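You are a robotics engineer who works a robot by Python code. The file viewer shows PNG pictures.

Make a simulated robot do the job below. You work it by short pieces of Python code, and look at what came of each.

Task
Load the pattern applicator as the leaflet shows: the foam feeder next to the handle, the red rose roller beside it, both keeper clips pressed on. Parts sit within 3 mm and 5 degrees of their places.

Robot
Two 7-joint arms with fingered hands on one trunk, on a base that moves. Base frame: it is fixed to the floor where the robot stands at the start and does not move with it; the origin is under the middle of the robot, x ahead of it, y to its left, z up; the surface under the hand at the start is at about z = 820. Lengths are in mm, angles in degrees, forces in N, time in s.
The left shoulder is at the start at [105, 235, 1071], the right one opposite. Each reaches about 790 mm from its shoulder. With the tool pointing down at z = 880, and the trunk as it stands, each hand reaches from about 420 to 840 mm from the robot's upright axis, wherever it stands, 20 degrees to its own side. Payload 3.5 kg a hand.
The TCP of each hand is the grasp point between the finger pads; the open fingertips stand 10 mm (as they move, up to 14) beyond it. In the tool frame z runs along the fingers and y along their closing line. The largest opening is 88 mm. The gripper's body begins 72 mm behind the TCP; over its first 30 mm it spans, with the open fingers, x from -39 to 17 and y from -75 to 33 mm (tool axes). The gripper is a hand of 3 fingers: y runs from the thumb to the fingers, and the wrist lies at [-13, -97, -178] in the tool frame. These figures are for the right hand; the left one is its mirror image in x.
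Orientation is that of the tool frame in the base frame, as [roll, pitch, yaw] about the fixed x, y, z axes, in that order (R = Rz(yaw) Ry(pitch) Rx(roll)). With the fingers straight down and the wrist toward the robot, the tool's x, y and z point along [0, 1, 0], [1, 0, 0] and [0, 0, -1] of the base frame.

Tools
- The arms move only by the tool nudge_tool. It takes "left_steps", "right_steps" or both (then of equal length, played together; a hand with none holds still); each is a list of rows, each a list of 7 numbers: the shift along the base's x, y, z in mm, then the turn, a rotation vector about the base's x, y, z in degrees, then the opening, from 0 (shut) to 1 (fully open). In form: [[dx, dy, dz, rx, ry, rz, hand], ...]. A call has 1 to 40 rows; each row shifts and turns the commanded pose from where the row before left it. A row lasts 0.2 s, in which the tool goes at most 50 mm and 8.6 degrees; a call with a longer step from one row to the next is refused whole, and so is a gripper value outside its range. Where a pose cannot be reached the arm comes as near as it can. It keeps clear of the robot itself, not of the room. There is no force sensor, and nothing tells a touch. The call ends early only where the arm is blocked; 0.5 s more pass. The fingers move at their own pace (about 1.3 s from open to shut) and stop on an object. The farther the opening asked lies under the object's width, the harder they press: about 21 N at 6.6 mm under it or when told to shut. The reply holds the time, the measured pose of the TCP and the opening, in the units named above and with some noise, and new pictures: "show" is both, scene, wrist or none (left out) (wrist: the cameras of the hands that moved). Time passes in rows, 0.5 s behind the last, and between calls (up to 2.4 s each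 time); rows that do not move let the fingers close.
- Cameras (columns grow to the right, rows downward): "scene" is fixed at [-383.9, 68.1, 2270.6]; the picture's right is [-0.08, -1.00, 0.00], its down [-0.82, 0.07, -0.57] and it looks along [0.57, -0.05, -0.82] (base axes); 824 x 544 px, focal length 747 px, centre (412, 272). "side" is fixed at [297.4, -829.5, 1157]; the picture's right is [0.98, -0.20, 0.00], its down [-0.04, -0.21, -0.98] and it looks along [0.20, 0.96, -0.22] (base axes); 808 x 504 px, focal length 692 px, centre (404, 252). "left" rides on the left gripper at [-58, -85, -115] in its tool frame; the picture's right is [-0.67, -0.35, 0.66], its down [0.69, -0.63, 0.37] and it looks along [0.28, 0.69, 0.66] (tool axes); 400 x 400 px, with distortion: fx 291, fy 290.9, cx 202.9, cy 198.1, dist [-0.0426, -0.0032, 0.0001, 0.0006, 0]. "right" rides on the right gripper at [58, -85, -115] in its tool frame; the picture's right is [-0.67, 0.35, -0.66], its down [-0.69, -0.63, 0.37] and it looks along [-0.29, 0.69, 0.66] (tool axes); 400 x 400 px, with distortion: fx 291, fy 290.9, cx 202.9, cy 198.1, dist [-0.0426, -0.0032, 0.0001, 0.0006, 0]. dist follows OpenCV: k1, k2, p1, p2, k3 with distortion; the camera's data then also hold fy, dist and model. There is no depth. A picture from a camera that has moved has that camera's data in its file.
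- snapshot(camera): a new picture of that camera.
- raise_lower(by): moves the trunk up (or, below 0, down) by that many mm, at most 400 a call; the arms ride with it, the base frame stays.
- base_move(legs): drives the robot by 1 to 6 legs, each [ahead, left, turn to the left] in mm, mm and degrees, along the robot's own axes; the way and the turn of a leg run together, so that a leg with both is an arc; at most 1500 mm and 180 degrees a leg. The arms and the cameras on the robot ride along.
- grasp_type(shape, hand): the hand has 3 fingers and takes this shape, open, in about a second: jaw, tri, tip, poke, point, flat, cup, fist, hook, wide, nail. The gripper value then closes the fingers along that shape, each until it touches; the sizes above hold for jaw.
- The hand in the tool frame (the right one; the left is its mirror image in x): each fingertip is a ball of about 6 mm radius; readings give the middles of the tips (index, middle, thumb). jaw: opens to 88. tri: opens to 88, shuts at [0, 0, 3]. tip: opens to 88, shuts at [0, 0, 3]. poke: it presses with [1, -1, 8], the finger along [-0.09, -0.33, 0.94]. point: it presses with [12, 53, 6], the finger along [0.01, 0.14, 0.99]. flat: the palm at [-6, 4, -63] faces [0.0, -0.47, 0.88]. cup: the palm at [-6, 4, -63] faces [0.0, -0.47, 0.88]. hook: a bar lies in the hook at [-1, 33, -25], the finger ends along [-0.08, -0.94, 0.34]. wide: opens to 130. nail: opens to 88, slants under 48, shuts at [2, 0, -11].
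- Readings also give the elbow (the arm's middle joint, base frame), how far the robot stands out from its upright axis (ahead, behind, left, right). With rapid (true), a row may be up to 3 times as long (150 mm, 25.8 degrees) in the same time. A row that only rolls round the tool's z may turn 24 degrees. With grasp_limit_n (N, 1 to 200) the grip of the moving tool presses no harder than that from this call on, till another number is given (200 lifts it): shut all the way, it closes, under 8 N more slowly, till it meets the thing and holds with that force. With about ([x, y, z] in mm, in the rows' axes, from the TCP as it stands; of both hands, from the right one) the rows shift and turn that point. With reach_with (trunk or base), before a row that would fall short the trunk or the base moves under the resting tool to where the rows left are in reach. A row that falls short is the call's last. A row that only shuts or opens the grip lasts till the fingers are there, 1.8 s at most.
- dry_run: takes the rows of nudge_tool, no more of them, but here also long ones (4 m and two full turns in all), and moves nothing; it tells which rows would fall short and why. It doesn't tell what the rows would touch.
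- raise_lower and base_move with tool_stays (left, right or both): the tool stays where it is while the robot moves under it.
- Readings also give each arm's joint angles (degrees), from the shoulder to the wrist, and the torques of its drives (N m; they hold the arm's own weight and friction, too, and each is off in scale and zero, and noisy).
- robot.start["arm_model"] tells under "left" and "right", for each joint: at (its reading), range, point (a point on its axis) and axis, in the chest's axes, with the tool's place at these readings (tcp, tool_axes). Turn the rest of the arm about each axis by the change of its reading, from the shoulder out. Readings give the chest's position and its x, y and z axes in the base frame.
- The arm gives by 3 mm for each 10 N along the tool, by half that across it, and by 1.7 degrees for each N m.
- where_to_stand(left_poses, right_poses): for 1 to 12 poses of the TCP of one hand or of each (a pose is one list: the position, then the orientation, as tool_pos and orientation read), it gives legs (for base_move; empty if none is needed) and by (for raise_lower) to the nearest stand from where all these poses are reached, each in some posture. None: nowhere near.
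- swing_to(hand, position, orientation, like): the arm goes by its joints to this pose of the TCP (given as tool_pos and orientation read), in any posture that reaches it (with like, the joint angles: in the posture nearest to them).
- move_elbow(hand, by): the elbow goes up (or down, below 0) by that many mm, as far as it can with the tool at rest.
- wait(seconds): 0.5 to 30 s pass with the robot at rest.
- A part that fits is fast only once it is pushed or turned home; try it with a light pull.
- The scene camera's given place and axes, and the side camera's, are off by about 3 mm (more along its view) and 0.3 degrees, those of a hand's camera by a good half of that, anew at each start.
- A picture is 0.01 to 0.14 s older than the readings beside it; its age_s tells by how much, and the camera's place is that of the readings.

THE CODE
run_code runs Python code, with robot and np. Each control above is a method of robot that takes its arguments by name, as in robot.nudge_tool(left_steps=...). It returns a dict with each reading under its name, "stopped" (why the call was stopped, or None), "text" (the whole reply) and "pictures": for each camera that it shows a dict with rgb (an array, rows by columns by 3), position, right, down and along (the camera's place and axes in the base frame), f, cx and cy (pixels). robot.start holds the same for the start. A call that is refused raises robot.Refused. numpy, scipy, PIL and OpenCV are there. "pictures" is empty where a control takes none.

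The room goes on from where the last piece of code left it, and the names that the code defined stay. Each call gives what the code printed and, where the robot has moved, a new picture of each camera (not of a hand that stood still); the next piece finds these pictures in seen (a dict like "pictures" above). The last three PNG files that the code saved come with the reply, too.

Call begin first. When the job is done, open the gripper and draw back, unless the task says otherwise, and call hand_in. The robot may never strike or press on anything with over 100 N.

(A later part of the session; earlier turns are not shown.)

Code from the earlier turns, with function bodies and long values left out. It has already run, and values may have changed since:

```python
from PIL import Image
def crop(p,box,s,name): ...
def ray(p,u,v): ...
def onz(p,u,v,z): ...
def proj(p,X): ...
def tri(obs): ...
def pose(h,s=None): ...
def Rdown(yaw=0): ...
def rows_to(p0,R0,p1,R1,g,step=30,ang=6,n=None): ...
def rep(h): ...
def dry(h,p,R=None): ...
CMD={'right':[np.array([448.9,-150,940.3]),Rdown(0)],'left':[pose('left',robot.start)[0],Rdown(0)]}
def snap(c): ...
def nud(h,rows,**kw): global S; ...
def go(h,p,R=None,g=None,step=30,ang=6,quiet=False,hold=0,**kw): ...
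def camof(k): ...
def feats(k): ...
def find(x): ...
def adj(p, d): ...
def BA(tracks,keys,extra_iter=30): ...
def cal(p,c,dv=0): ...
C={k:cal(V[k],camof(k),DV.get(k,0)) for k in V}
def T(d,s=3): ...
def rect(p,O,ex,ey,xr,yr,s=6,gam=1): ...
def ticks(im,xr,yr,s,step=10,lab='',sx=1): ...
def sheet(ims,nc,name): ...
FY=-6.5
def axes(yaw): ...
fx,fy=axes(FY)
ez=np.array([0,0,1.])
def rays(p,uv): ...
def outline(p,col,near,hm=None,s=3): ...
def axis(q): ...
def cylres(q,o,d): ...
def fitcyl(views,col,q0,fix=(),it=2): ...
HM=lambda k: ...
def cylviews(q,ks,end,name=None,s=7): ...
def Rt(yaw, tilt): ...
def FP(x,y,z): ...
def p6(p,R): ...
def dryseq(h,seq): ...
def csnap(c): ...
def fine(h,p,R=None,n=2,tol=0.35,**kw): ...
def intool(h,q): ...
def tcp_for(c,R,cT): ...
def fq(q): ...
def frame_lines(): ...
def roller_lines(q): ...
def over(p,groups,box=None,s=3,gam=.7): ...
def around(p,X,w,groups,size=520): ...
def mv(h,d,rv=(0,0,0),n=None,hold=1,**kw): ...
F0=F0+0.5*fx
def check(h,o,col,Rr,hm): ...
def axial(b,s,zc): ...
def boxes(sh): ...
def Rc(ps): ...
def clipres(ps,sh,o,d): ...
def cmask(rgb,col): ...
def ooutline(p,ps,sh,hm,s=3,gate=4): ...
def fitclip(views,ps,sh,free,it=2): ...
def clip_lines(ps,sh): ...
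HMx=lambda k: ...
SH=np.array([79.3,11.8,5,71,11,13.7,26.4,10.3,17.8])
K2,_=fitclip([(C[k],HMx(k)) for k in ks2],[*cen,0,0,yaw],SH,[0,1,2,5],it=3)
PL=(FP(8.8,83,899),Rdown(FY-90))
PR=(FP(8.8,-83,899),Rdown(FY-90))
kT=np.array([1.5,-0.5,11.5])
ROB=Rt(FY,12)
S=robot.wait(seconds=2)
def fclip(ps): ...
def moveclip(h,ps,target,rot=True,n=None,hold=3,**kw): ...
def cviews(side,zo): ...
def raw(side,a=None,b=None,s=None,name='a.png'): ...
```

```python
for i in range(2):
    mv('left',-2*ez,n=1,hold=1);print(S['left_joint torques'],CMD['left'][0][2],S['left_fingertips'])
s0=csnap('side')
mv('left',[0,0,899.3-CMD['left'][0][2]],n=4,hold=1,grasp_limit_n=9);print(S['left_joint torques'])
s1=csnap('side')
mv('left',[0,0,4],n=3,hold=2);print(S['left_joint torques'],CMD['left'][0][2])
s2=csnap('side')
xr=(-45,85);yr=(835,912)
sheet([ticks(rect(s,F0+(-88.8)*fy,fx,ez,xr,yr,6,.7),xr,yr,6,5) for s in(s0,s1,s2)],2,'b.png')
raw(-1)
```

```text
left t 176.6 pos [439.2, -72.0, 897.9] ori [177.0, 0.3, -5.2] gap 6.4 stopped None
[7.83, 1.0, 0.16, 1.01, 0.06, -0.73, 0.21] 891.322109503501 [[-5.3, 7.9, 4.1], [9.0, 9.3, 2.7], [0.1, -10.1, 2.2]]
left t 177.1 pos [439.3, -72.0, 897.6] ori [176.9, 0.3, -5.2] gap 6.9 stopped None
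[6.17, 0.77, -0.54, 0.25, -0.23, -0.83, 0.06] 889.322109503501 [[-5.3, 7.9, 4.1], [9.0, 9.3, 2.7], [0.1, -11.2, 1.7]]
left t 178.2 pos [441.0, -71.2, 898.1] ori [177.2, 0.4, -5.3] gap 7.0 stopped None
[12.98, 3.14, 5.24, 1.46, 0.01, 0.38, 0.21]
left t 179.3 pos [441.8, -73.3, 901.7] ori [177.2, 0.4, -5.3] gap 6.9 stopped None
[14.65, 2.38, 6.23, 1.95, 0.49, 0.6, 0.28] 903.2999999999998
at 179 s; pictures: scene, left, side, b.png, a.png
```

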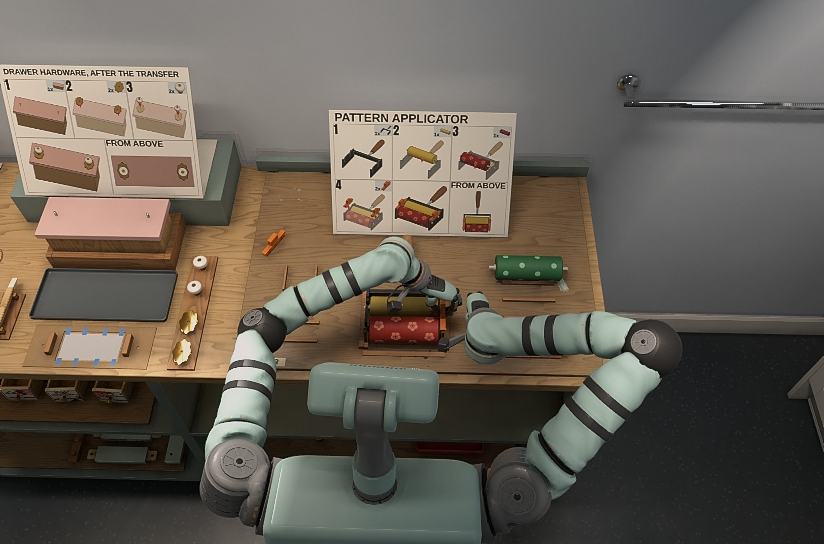

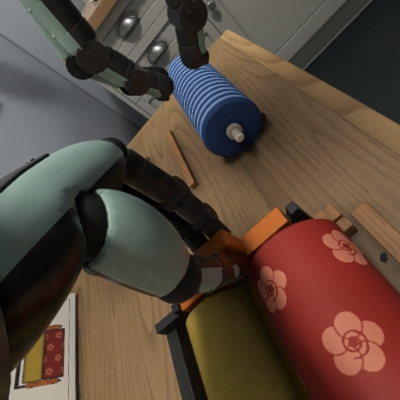

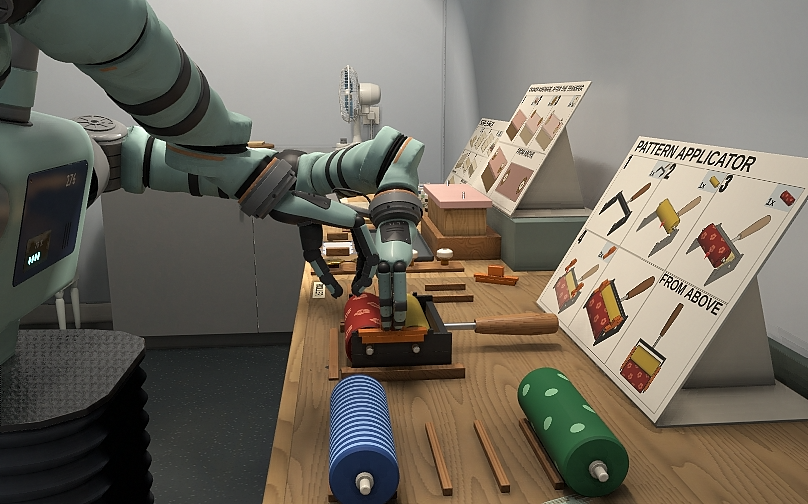

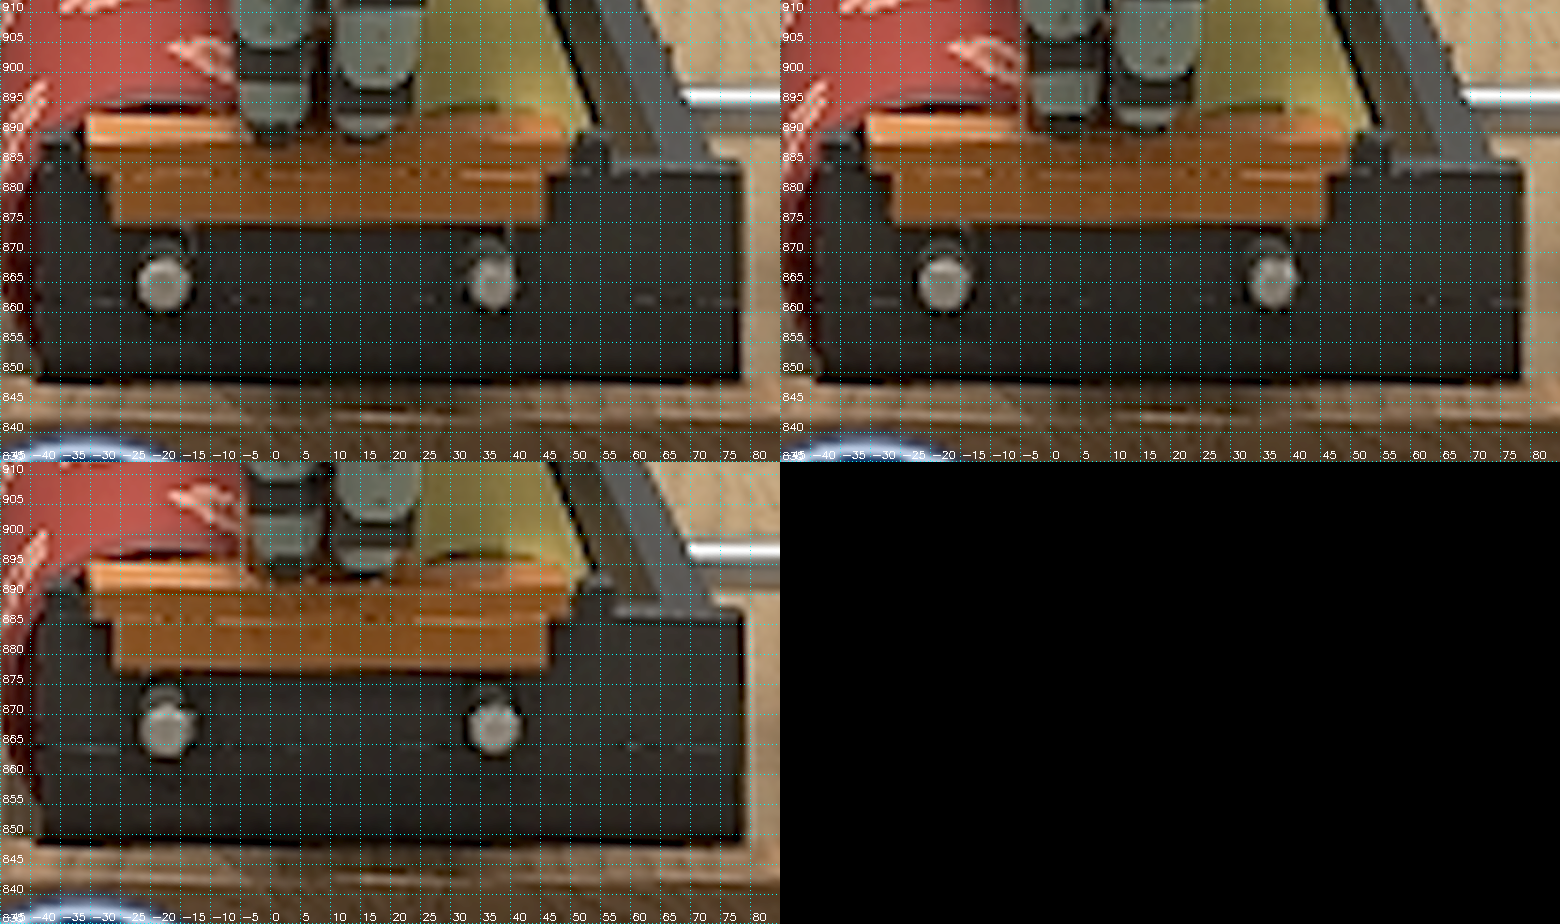

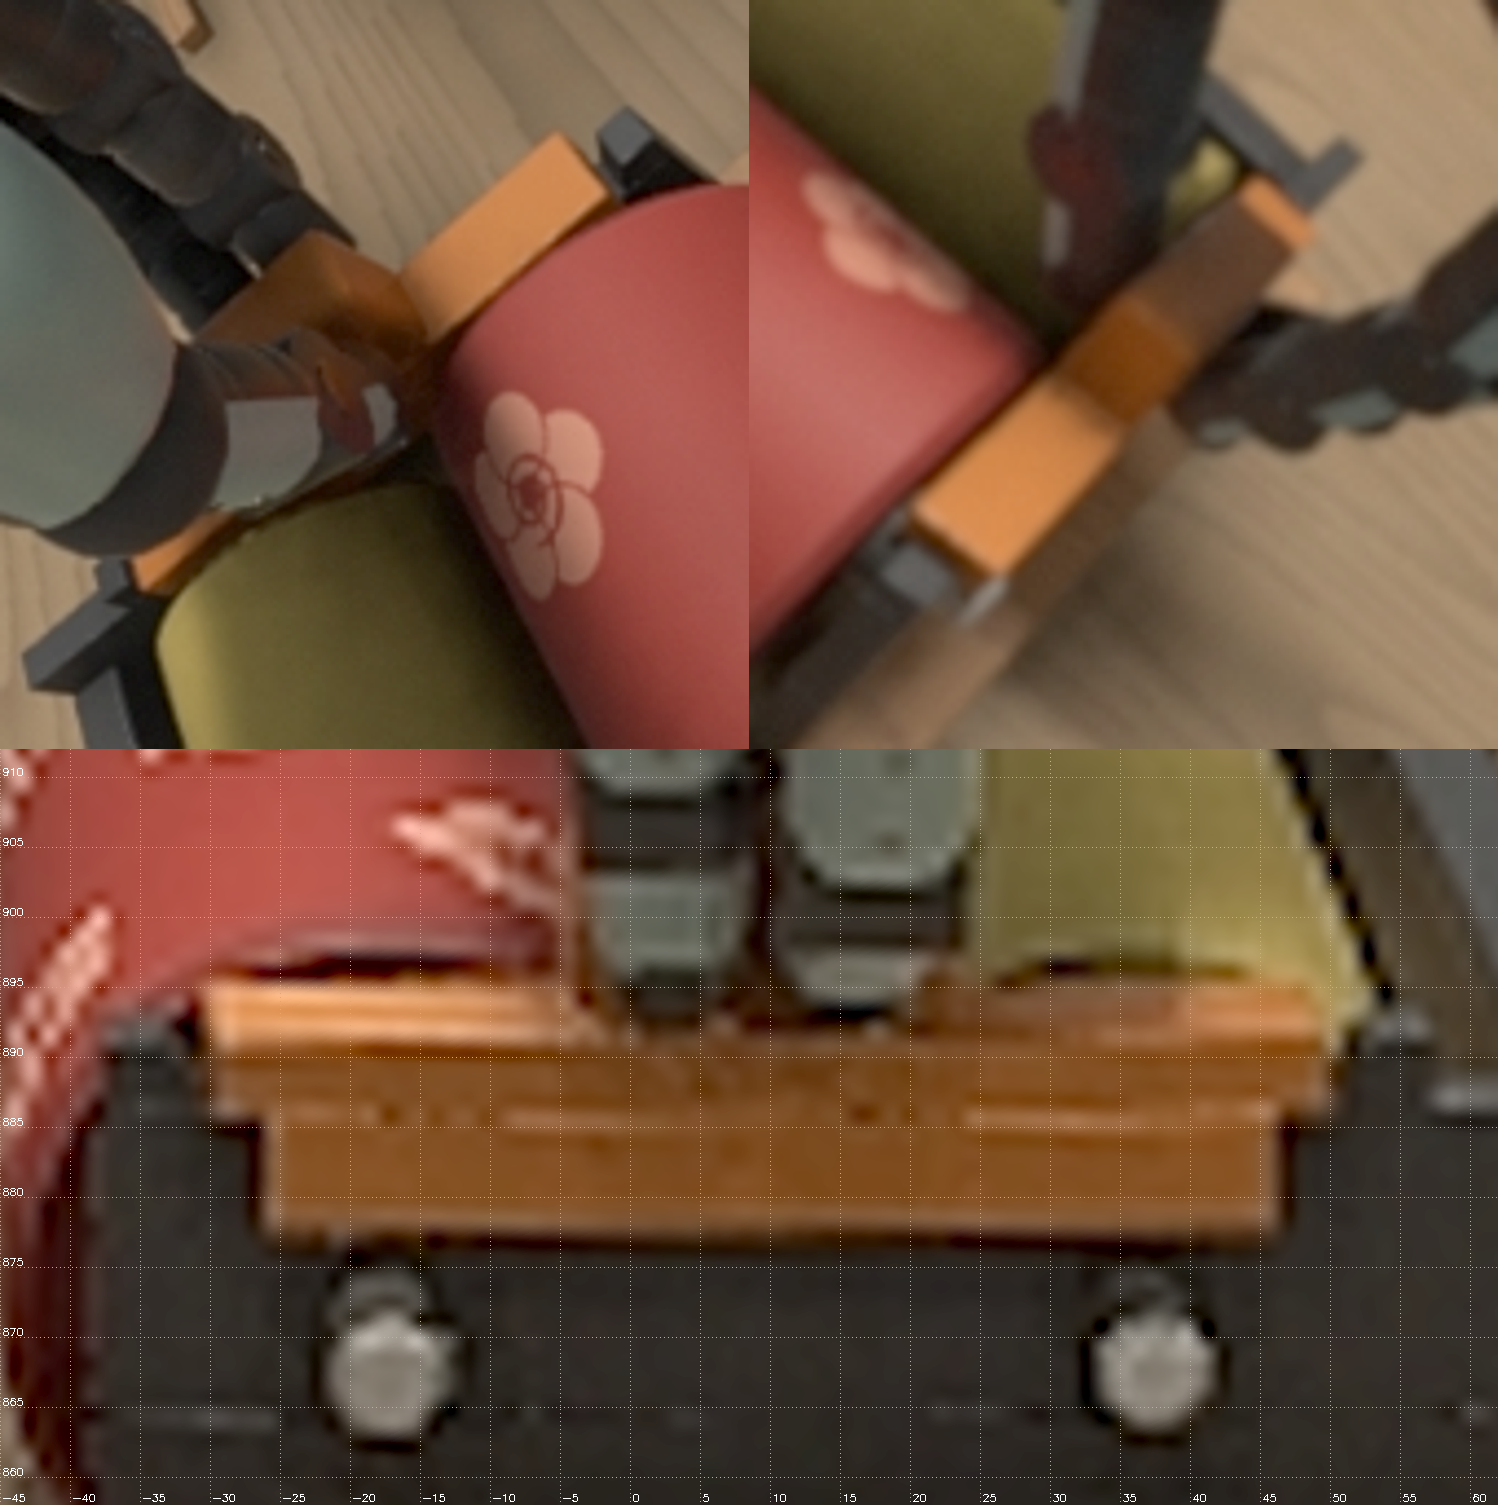

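```python
mv('left',[0,0,-5.5],n=4,hold=2);print(S['left_joint torques'])
nud('left',[[0,0,0,0,0,0,0.27],[0,0,0,0,0,0,0.27]]);rep('left')
mv('left',[0,0,30],n=5,hold=0)
go('left',FP(30,-40,985),PR[1],step=15,hold=0)
raw(-1)
go('left',[560,230,985],Rdown(-100),step=25,hold=0)
go('right',[400,-190,1020],Rdown(FY),step=20,hold=0)
print(S['left_elbow'])
```

```text
left t 180.6 pos [439.2, -72.6, 898.8] ori [177.2, 0.4, -5.3] gap 6.9 stopped None
[12.57, 2.31, 4.26, 1.09, 0.09, 0.08, 0.22]
left t 182.0 pos [440.2, -72.7, 897.6] ori [177.2, 0.4, -5.3] gap 23.0 stopped None
left t 183.4 pos [440.3, -71.3, 928.8] ori [177.2, 0.4, -5.3] gap 23.2 stopped None
left t 184.9 pos [466.8, -32.1, 985.4] ori [179.8, -0.2, -6.1] gap 23.2 stopped None
left t 188.2 pos [558.0, 230.1, 985.1] ori [180.0, 0.0, -9.7] gap 23.2 stopped None
right t 189.7 pos [401.8, -190.0, 1020.0] ori [-180.0, -0.2, 83.7] gap 8.4 stopped None
[328.9, 435.6, 1079.9]
at 190 s; pictures: scene, right, left, side, a.png
```

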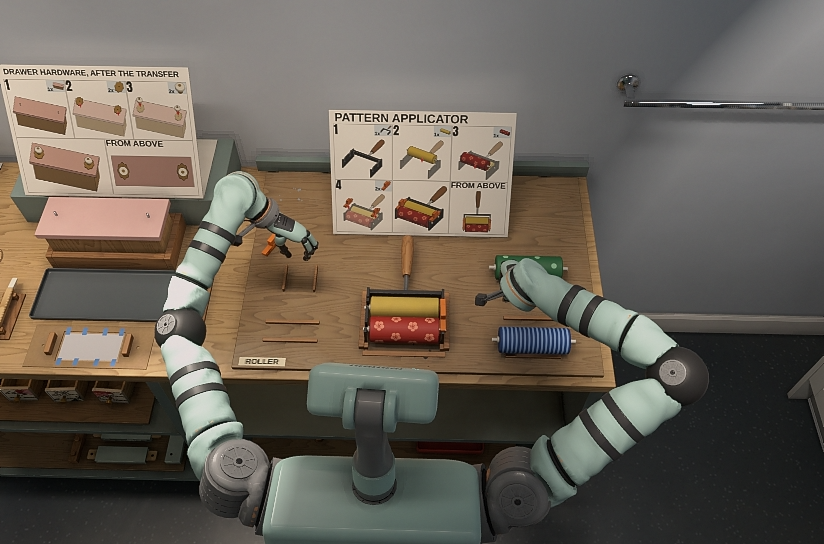

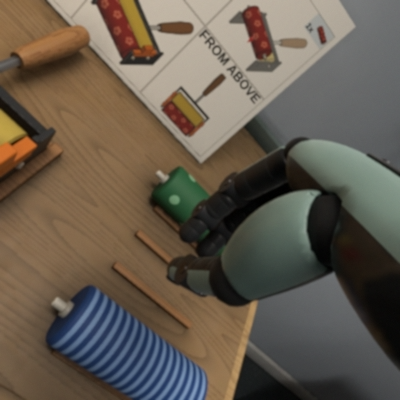

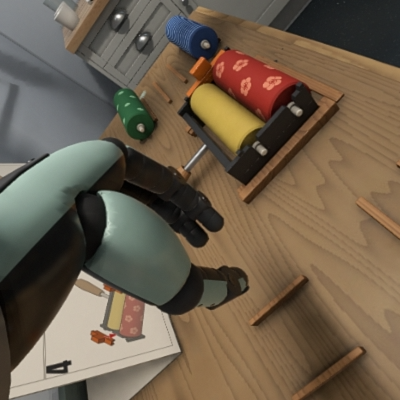

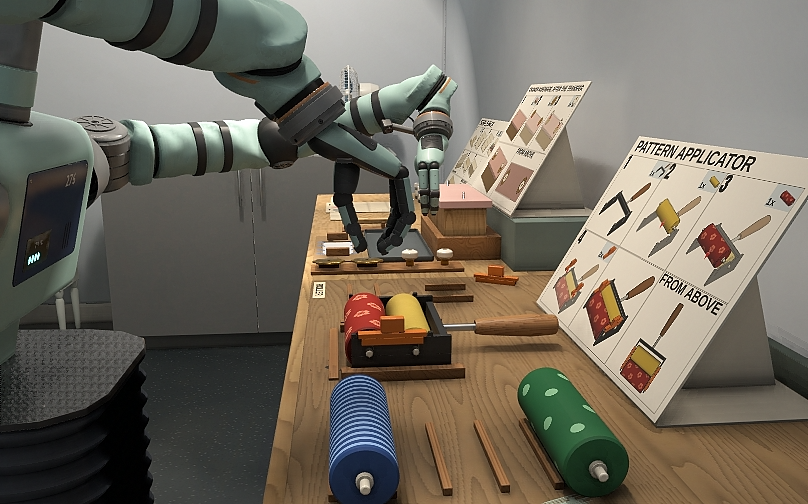

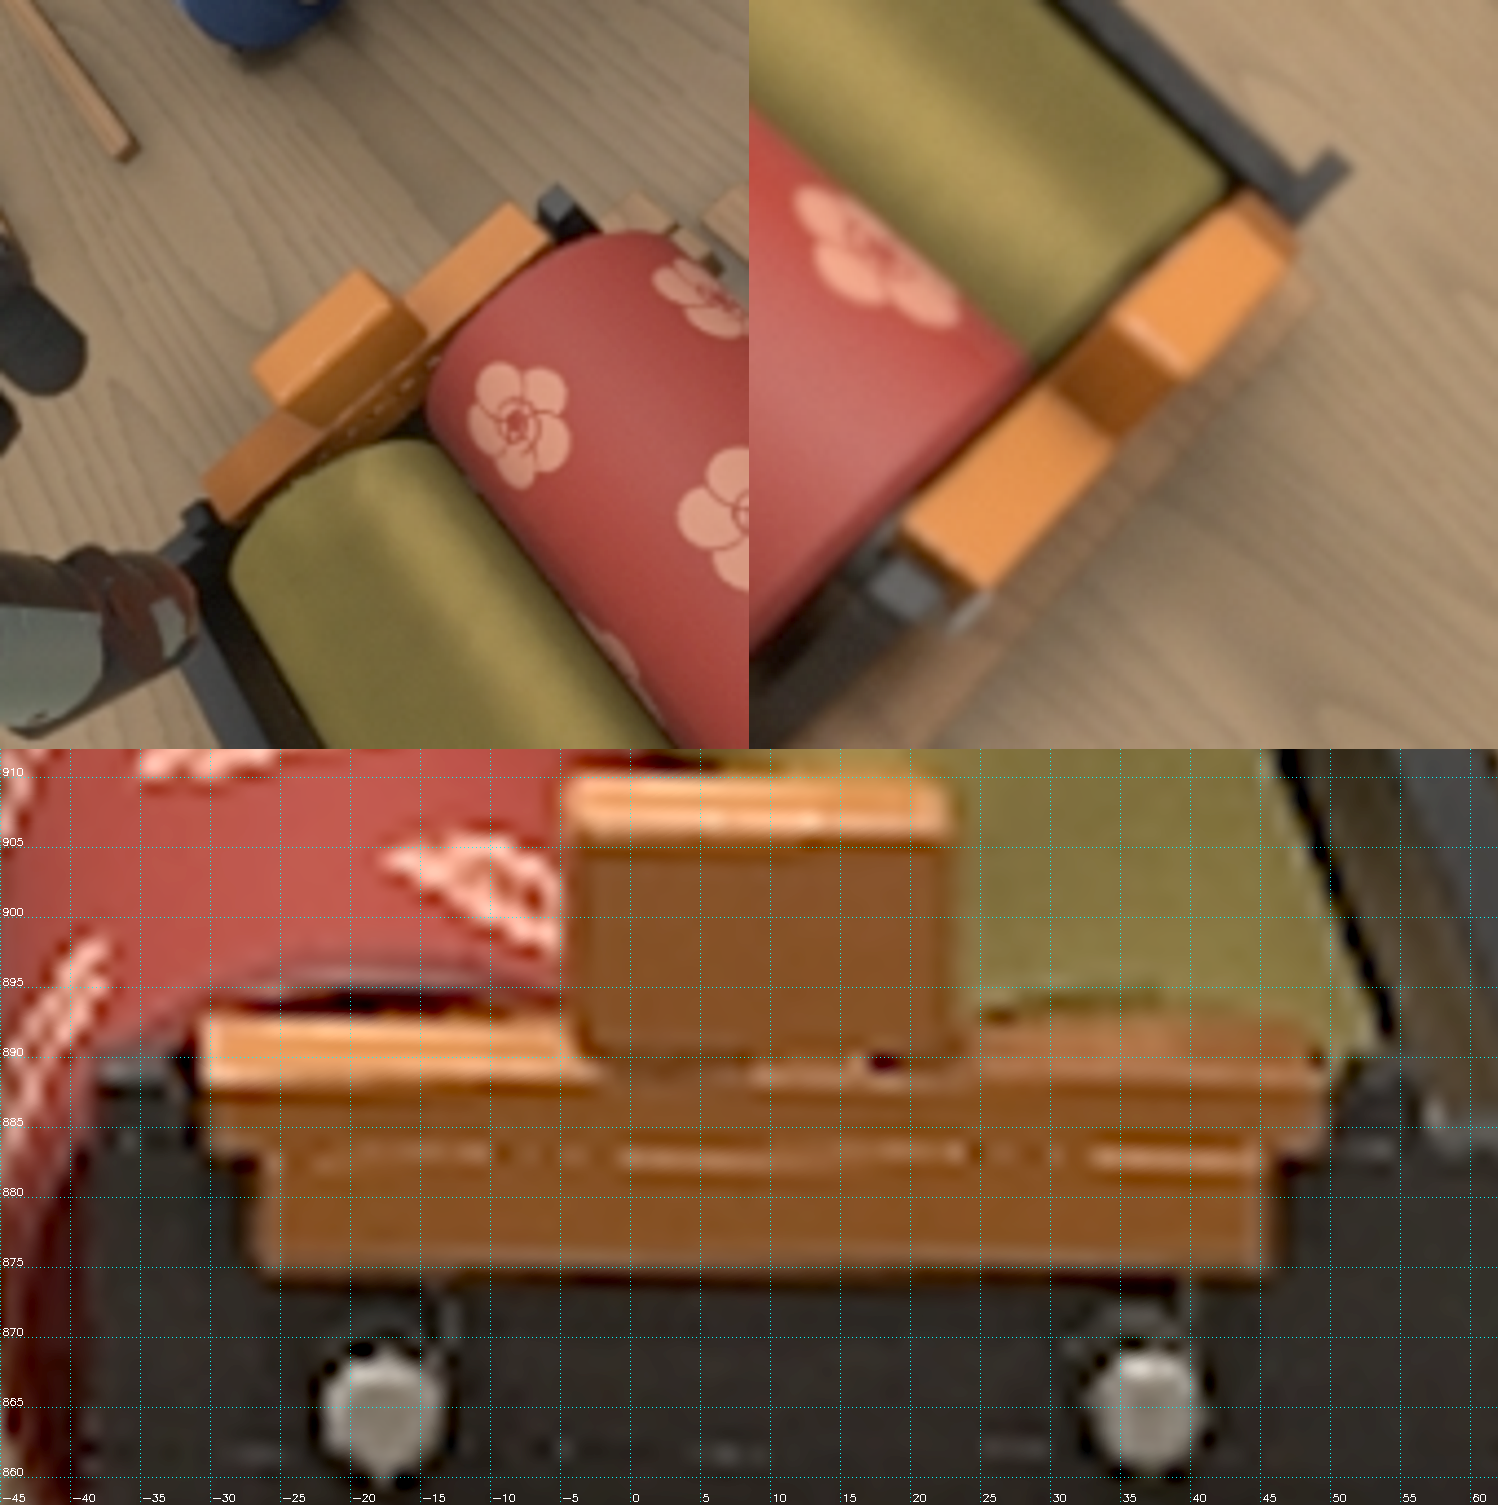

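```python
S=robot.base_move(legs=[[35,85,0],[0,0,-8.6],[50,30,0]]);print(S['robot x, y, heading'],S['stopped']);rep('left');rep('right')
CMD['right']=list(pose('right'));CMD['left']=list(pose('left'))
Rg=Rdown(K2[5]-90);pg=K2[:3]-Rg.apply(kT);print(pg)
print(dryseq('left',[(pg+[0,0,80],Rg),(pg-[0,0,3],Rg)]))
go('left',pg+[0,0,80],Rg,g=0.42,step=20,hold=1);print(S['left_elbow'],S['left_joint angles'])
go('left',pg+[0,0,30],Rg,step=10,hold=3);print(S['left_elbow'],S['left_joint angles'])
C['e1']=csnap('left')
Image.fromarray(over(C['e1'],[(clip_lines(K2,SH),(0,255,255))])).save('a.png')
```

```text
[15.5, 202.1, -15.3] None
left t 192.6 pos [670.9, 227.4, 984.2] ori [-179.9, -0.2, -18.8] gap 23.2 stopped None
right t 192.6 pos [454.5, -162.3, 1019.3] ori [-180.0, -0.1, 75.0] gap 8.4 stopped None
[702.53 303.37 857.81]
every row is in reach
left fingertips at the last pose, as now bent (base frame): [[688.0, 292.0, 851.0], [700.0, 284.0, 852.0], [714.0, 320.0, 852.0]]
left t 194.3 pos [703.9, 303.7, 937.6] ori [179.9, 0.1, -34.9] gap 35.8 stopped None
[482.4, 419.3, 1081.2] [95.6, 44.7, -47.3, 24.7, 160.8, -142.6, -45.8]
left t 197.0 pos [702.7, 305.1, 887.7] ori [179.9, 0.1, -34.9] gap 35.8 stopped None
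[480.9, 427.2, 1053.1] [89.6, 44.3, -45.7, 28.0, 154.0, -134.8, -52.7]
at 197 s; pictures: scene, right, left, side, a.png
```

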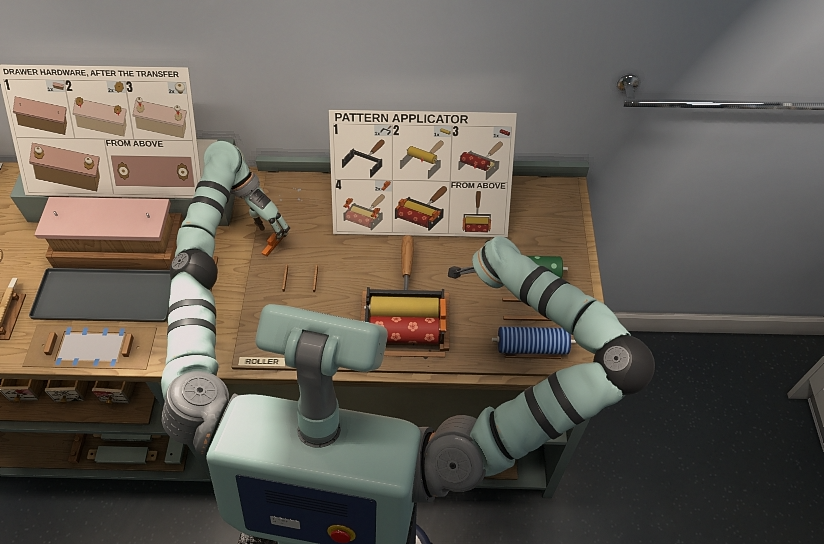

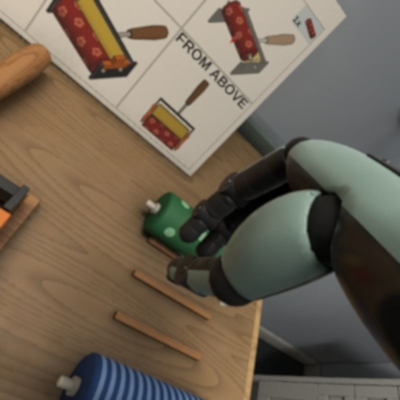

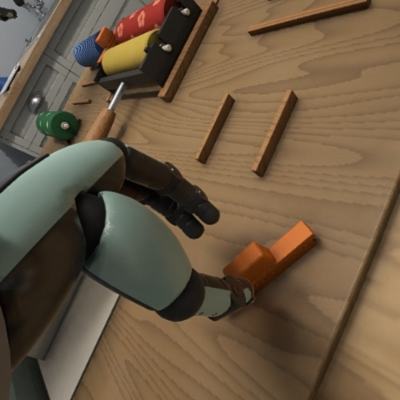

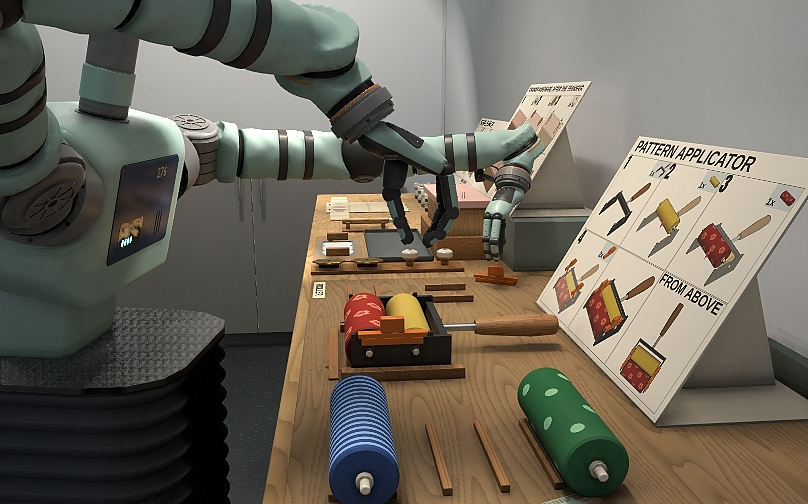

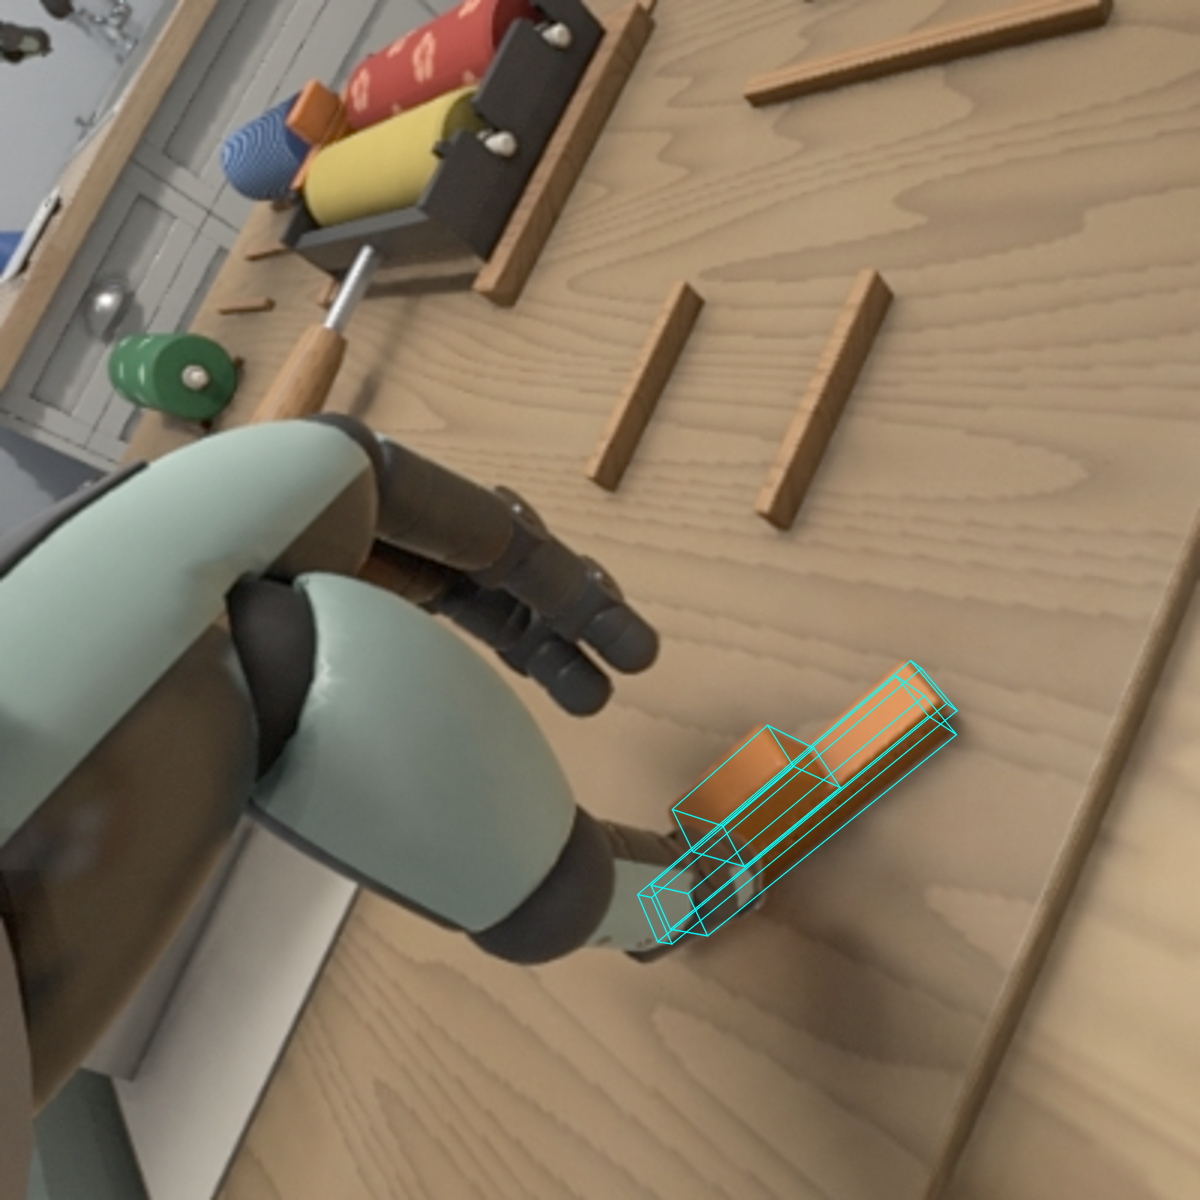

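```python
xt=Rg.apply([1,0,0]);yt=Rg.apply([0,1,0])
go('left',pg-1.8*xt+0.5*yt,Rg,step=6,hold=3)
nud('left',[[0,0,0,0,0,0,0.2],[0,0,0,0,0,0,0.2]],grasp_limit_n=6);rep('left')
C['e2']=csnap('left')
nud('left',[[0,0,0,0,0,0,0.0],[0,0,0,0,0,0,0.0]],grasp_limit_n=6);rep('left');print(S['left_fingertips'])
nud('left',[[0,0,0,0,0,0,0.0],[0,0,0,0,0,0,0.0]],grasp_limit_n=9);rep('left');print(S['left_fingertips'])
C['e3']=csnap('left')
sheet([around(C[k],K2[:3],200,[(clip_lines(K2,SH),(0,255,255))],700) for k in['e2','e3']],2,'a.png')
crop(csnap('side'),(450,220,550,300),10,'b.png')
```

```text
left t 198.8 pos [698.9, 305.0, 857.6] ori [179.9, 0.1, -34.9] gap 35.8 stopped None
left t 200.2 pos [698.9, 305.0, 857.7] ori [179.9, 0.1, -34.9] gap 16.3 stopped None
left t 201.5 pos [698.9, 305.0, 857.7] ori [179.9, 0.1, -34.9] gap 8.3 stopped None
[[-4.7, 9.7, 3.2], [9.0, 10.5, 2.4], [0.8, -11.4, 1.8]]
left t 202.1 pos [699.0, 305.0, 857.7] ori [179.9, 0.1, -34.9] gap 8.1 stopped None
[[-5.6, 8.8, 3.2], [9.6, 9.2, 2.7], [0.8, -11.4, 1.8]]
at 202 s; pictures: scene, left, side, a.png, b.png
```

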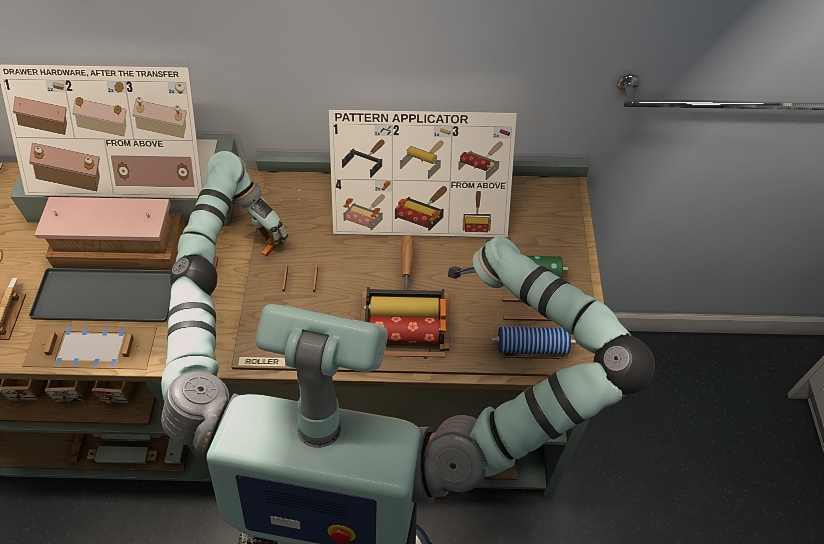

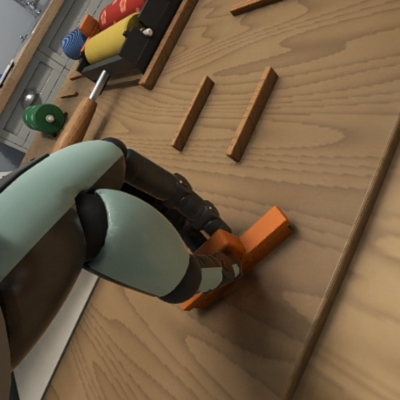

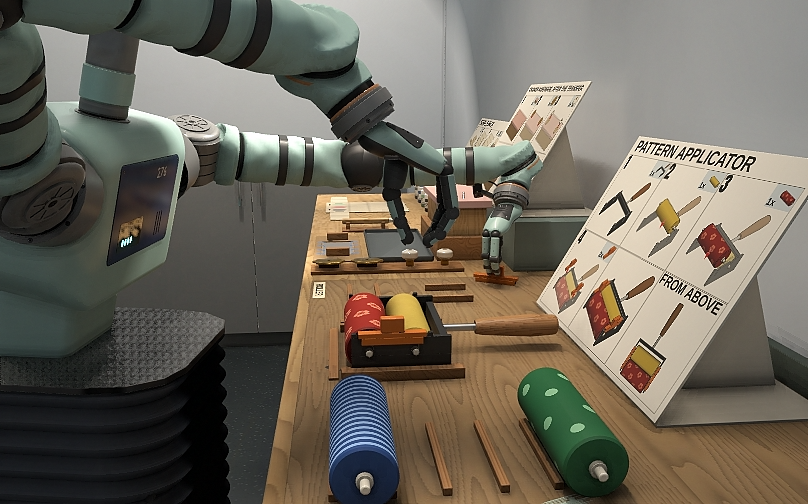

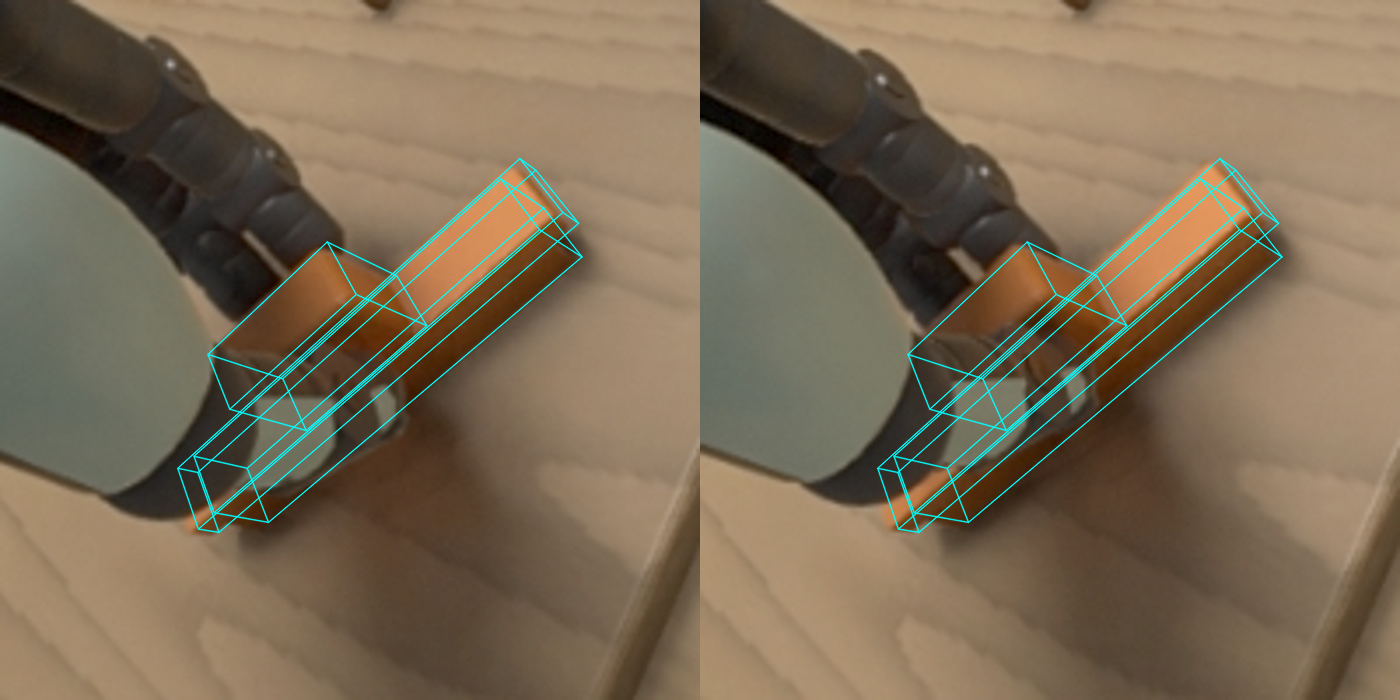

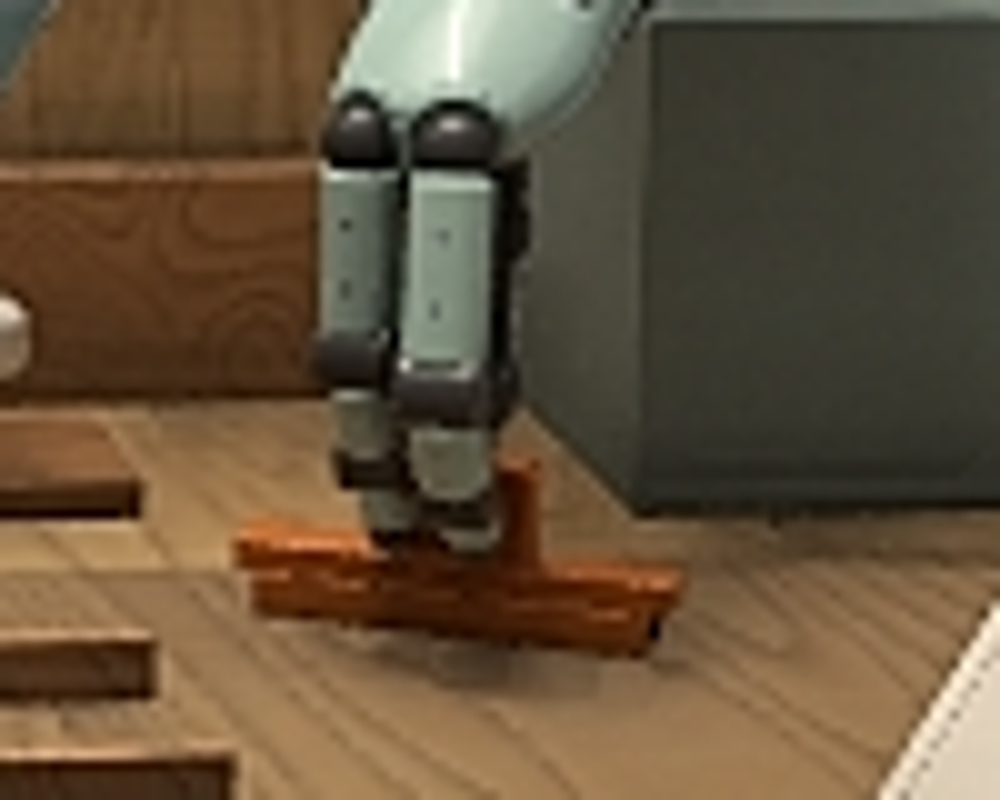

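```python
mv('left',[0,0,24],n=4,hold=0)
go('left',[670,295,950],step=15,hold=0)
go('left',[540,230,975],Rdown(FY-90),step=20,ang=4,hold=0)
S=robot.base_move(legs=[[-50,-30,0],[0,0,8.8],[-40,-85,0]],tool_stays='left');print(S['robot x, y, heading'],S['stopped']);rep('left');rep('right')
CMD['right']=list(pose('right'));CMD['left']=list(pose('left'))
print(S['left_elbow'],S['left_joint angles'],S['left_fingertips'])
print(dryseq('right',[(FP(-45,25,1000),ROB),(FP(-45,25,960),ROB)]));print(dryseq('left',[(PL[0]+[0,0,60],PL[1]),(PL[0]-[0,0,12],PL[1])]))
```

```text
left t 203.4 pos [700.1, 305.8, 883.4] ori [179.9, 0.1, -34.9] gap 8.2 stopped None
left t 205.5 pos [670.1, 296.3, 950.2] ori [-180.0, 0.0, -35.4] gap 8.2 stopped None
left t 207.7 pos [538.9, 230.0, 974.8] ori [179.9, -0.2, -6.6] gap 8.2 stopped None
[-91.4, 106.4, -6.4] None
left t 213.1 pos [539.2, 230.5, 974.4] ori [-179.9, -0.2, -6.2] gap 8.2 stopped None
right t 213.1 pos [397.3, -185.3, 1019.3] ori [179.9, -0.1, 83.9] gap 8.4 stopped None
[314.7, 452.4, 1062.6] [86.7, 54.2, -41.2, 66.4, 144.4, -111.4, -20.4] [[-5.6, 8.8, 3.2], [9.6, 9.2, 2.7], [0.8, -11.4, 1.8]]
every row is in reach
right fingertips at the last pose, as now bent (base frame): [[412.0, 45.0, 960.0], [411.0, 31.0, 960.0], [391.0, 43.0, 956.0]]
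every row is in reach
left fingertips at the last pose, as now bent (base frame): [[456.0, 86.0, 884.0], [470.0, 84.0, 884.0], [464.0, 105.0, 885.0]]
at 213 s; pictures: scene, right, left, side
```

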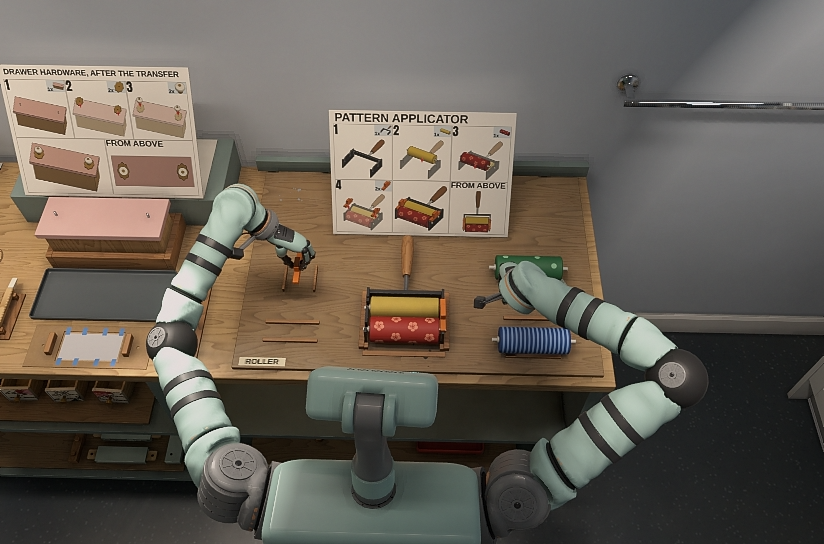

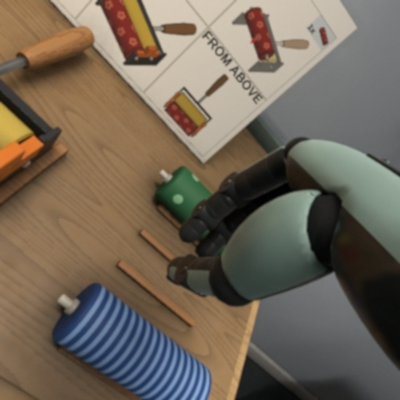

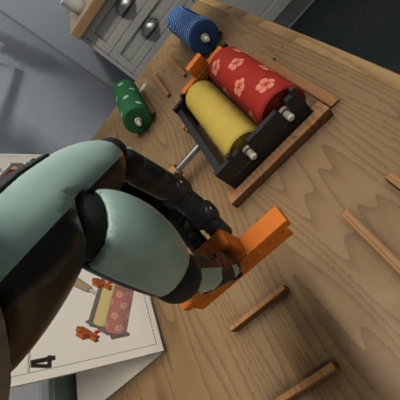

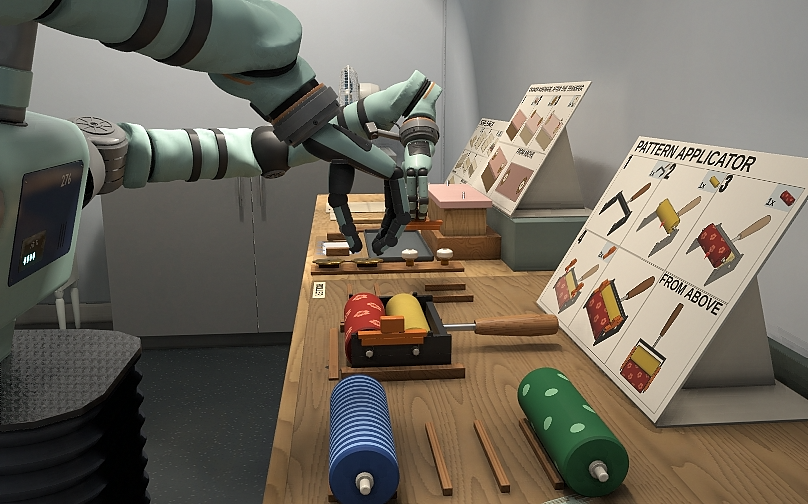

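```python
go('right',FP(-52,25,1000),ROB,step=25,hold=0)
go('right',FP(-52,25,962),ROB,step=15,hold=2);print(S['right_elbow'],S['right_joint angles'])
b0=csnap('right');xr=(-50,90);yr=(69,97)
Image.fromarray(ticks(rect(b0,F0+882.4*ez,fx,fy,xr,yr,11,.6),xr,yr,11,5)).save('c.png')
kT=np.array([2.5,-0.7,11.5])
go('left',FP(9,83,945)-PL[1].apply(kT),PL[1],step=18,hold=0)
go('left',FP(9,83,916)-PL[1].apply(kT),PL[1],step=8,hold=3);print(S['left_elbow'])
ps,a,b,s=cviews(1,916)
```

```text
right t 215.5 pos [394.0, 42.4, 999.1] ori [168.0, 0.3, 83.6] gap 8.4 stopped None
right t 216.8 pos [394.5, 43.4, 962.0] ori [168.2, 0.0, 83.7] gap 8.4 stopped None
[212.4, -189.5, 1279.4] [143.2, 41.4, -110.5, 124.0, -138.0, 80.5, -82.3]
left t 219.0 pos [460.0, 93.5, 956.4] ori [179.7, -0.2, -6.7] gap 7.3 stopped None
left t 220.5 pos [461.2, 93.7, 927.2] ori [179.6, -0.1, -6.7] gap 7.3 stopped None
[324.8, 417.4, 1023.6]
clip [463.89  93.32 916.56  -0.57   0.54  -7.15] [79.3 11.8  5.  71.  11.  13.7 26.4 10.3 17.8] med 0.53 523
clip in frame x 11.2 y 84.1 z 916.6 roll -0.6 pitch 0.5 yaw -0.7
at 221 s; pictures: scene, right, left, side, c.png, a.png, b.png
```

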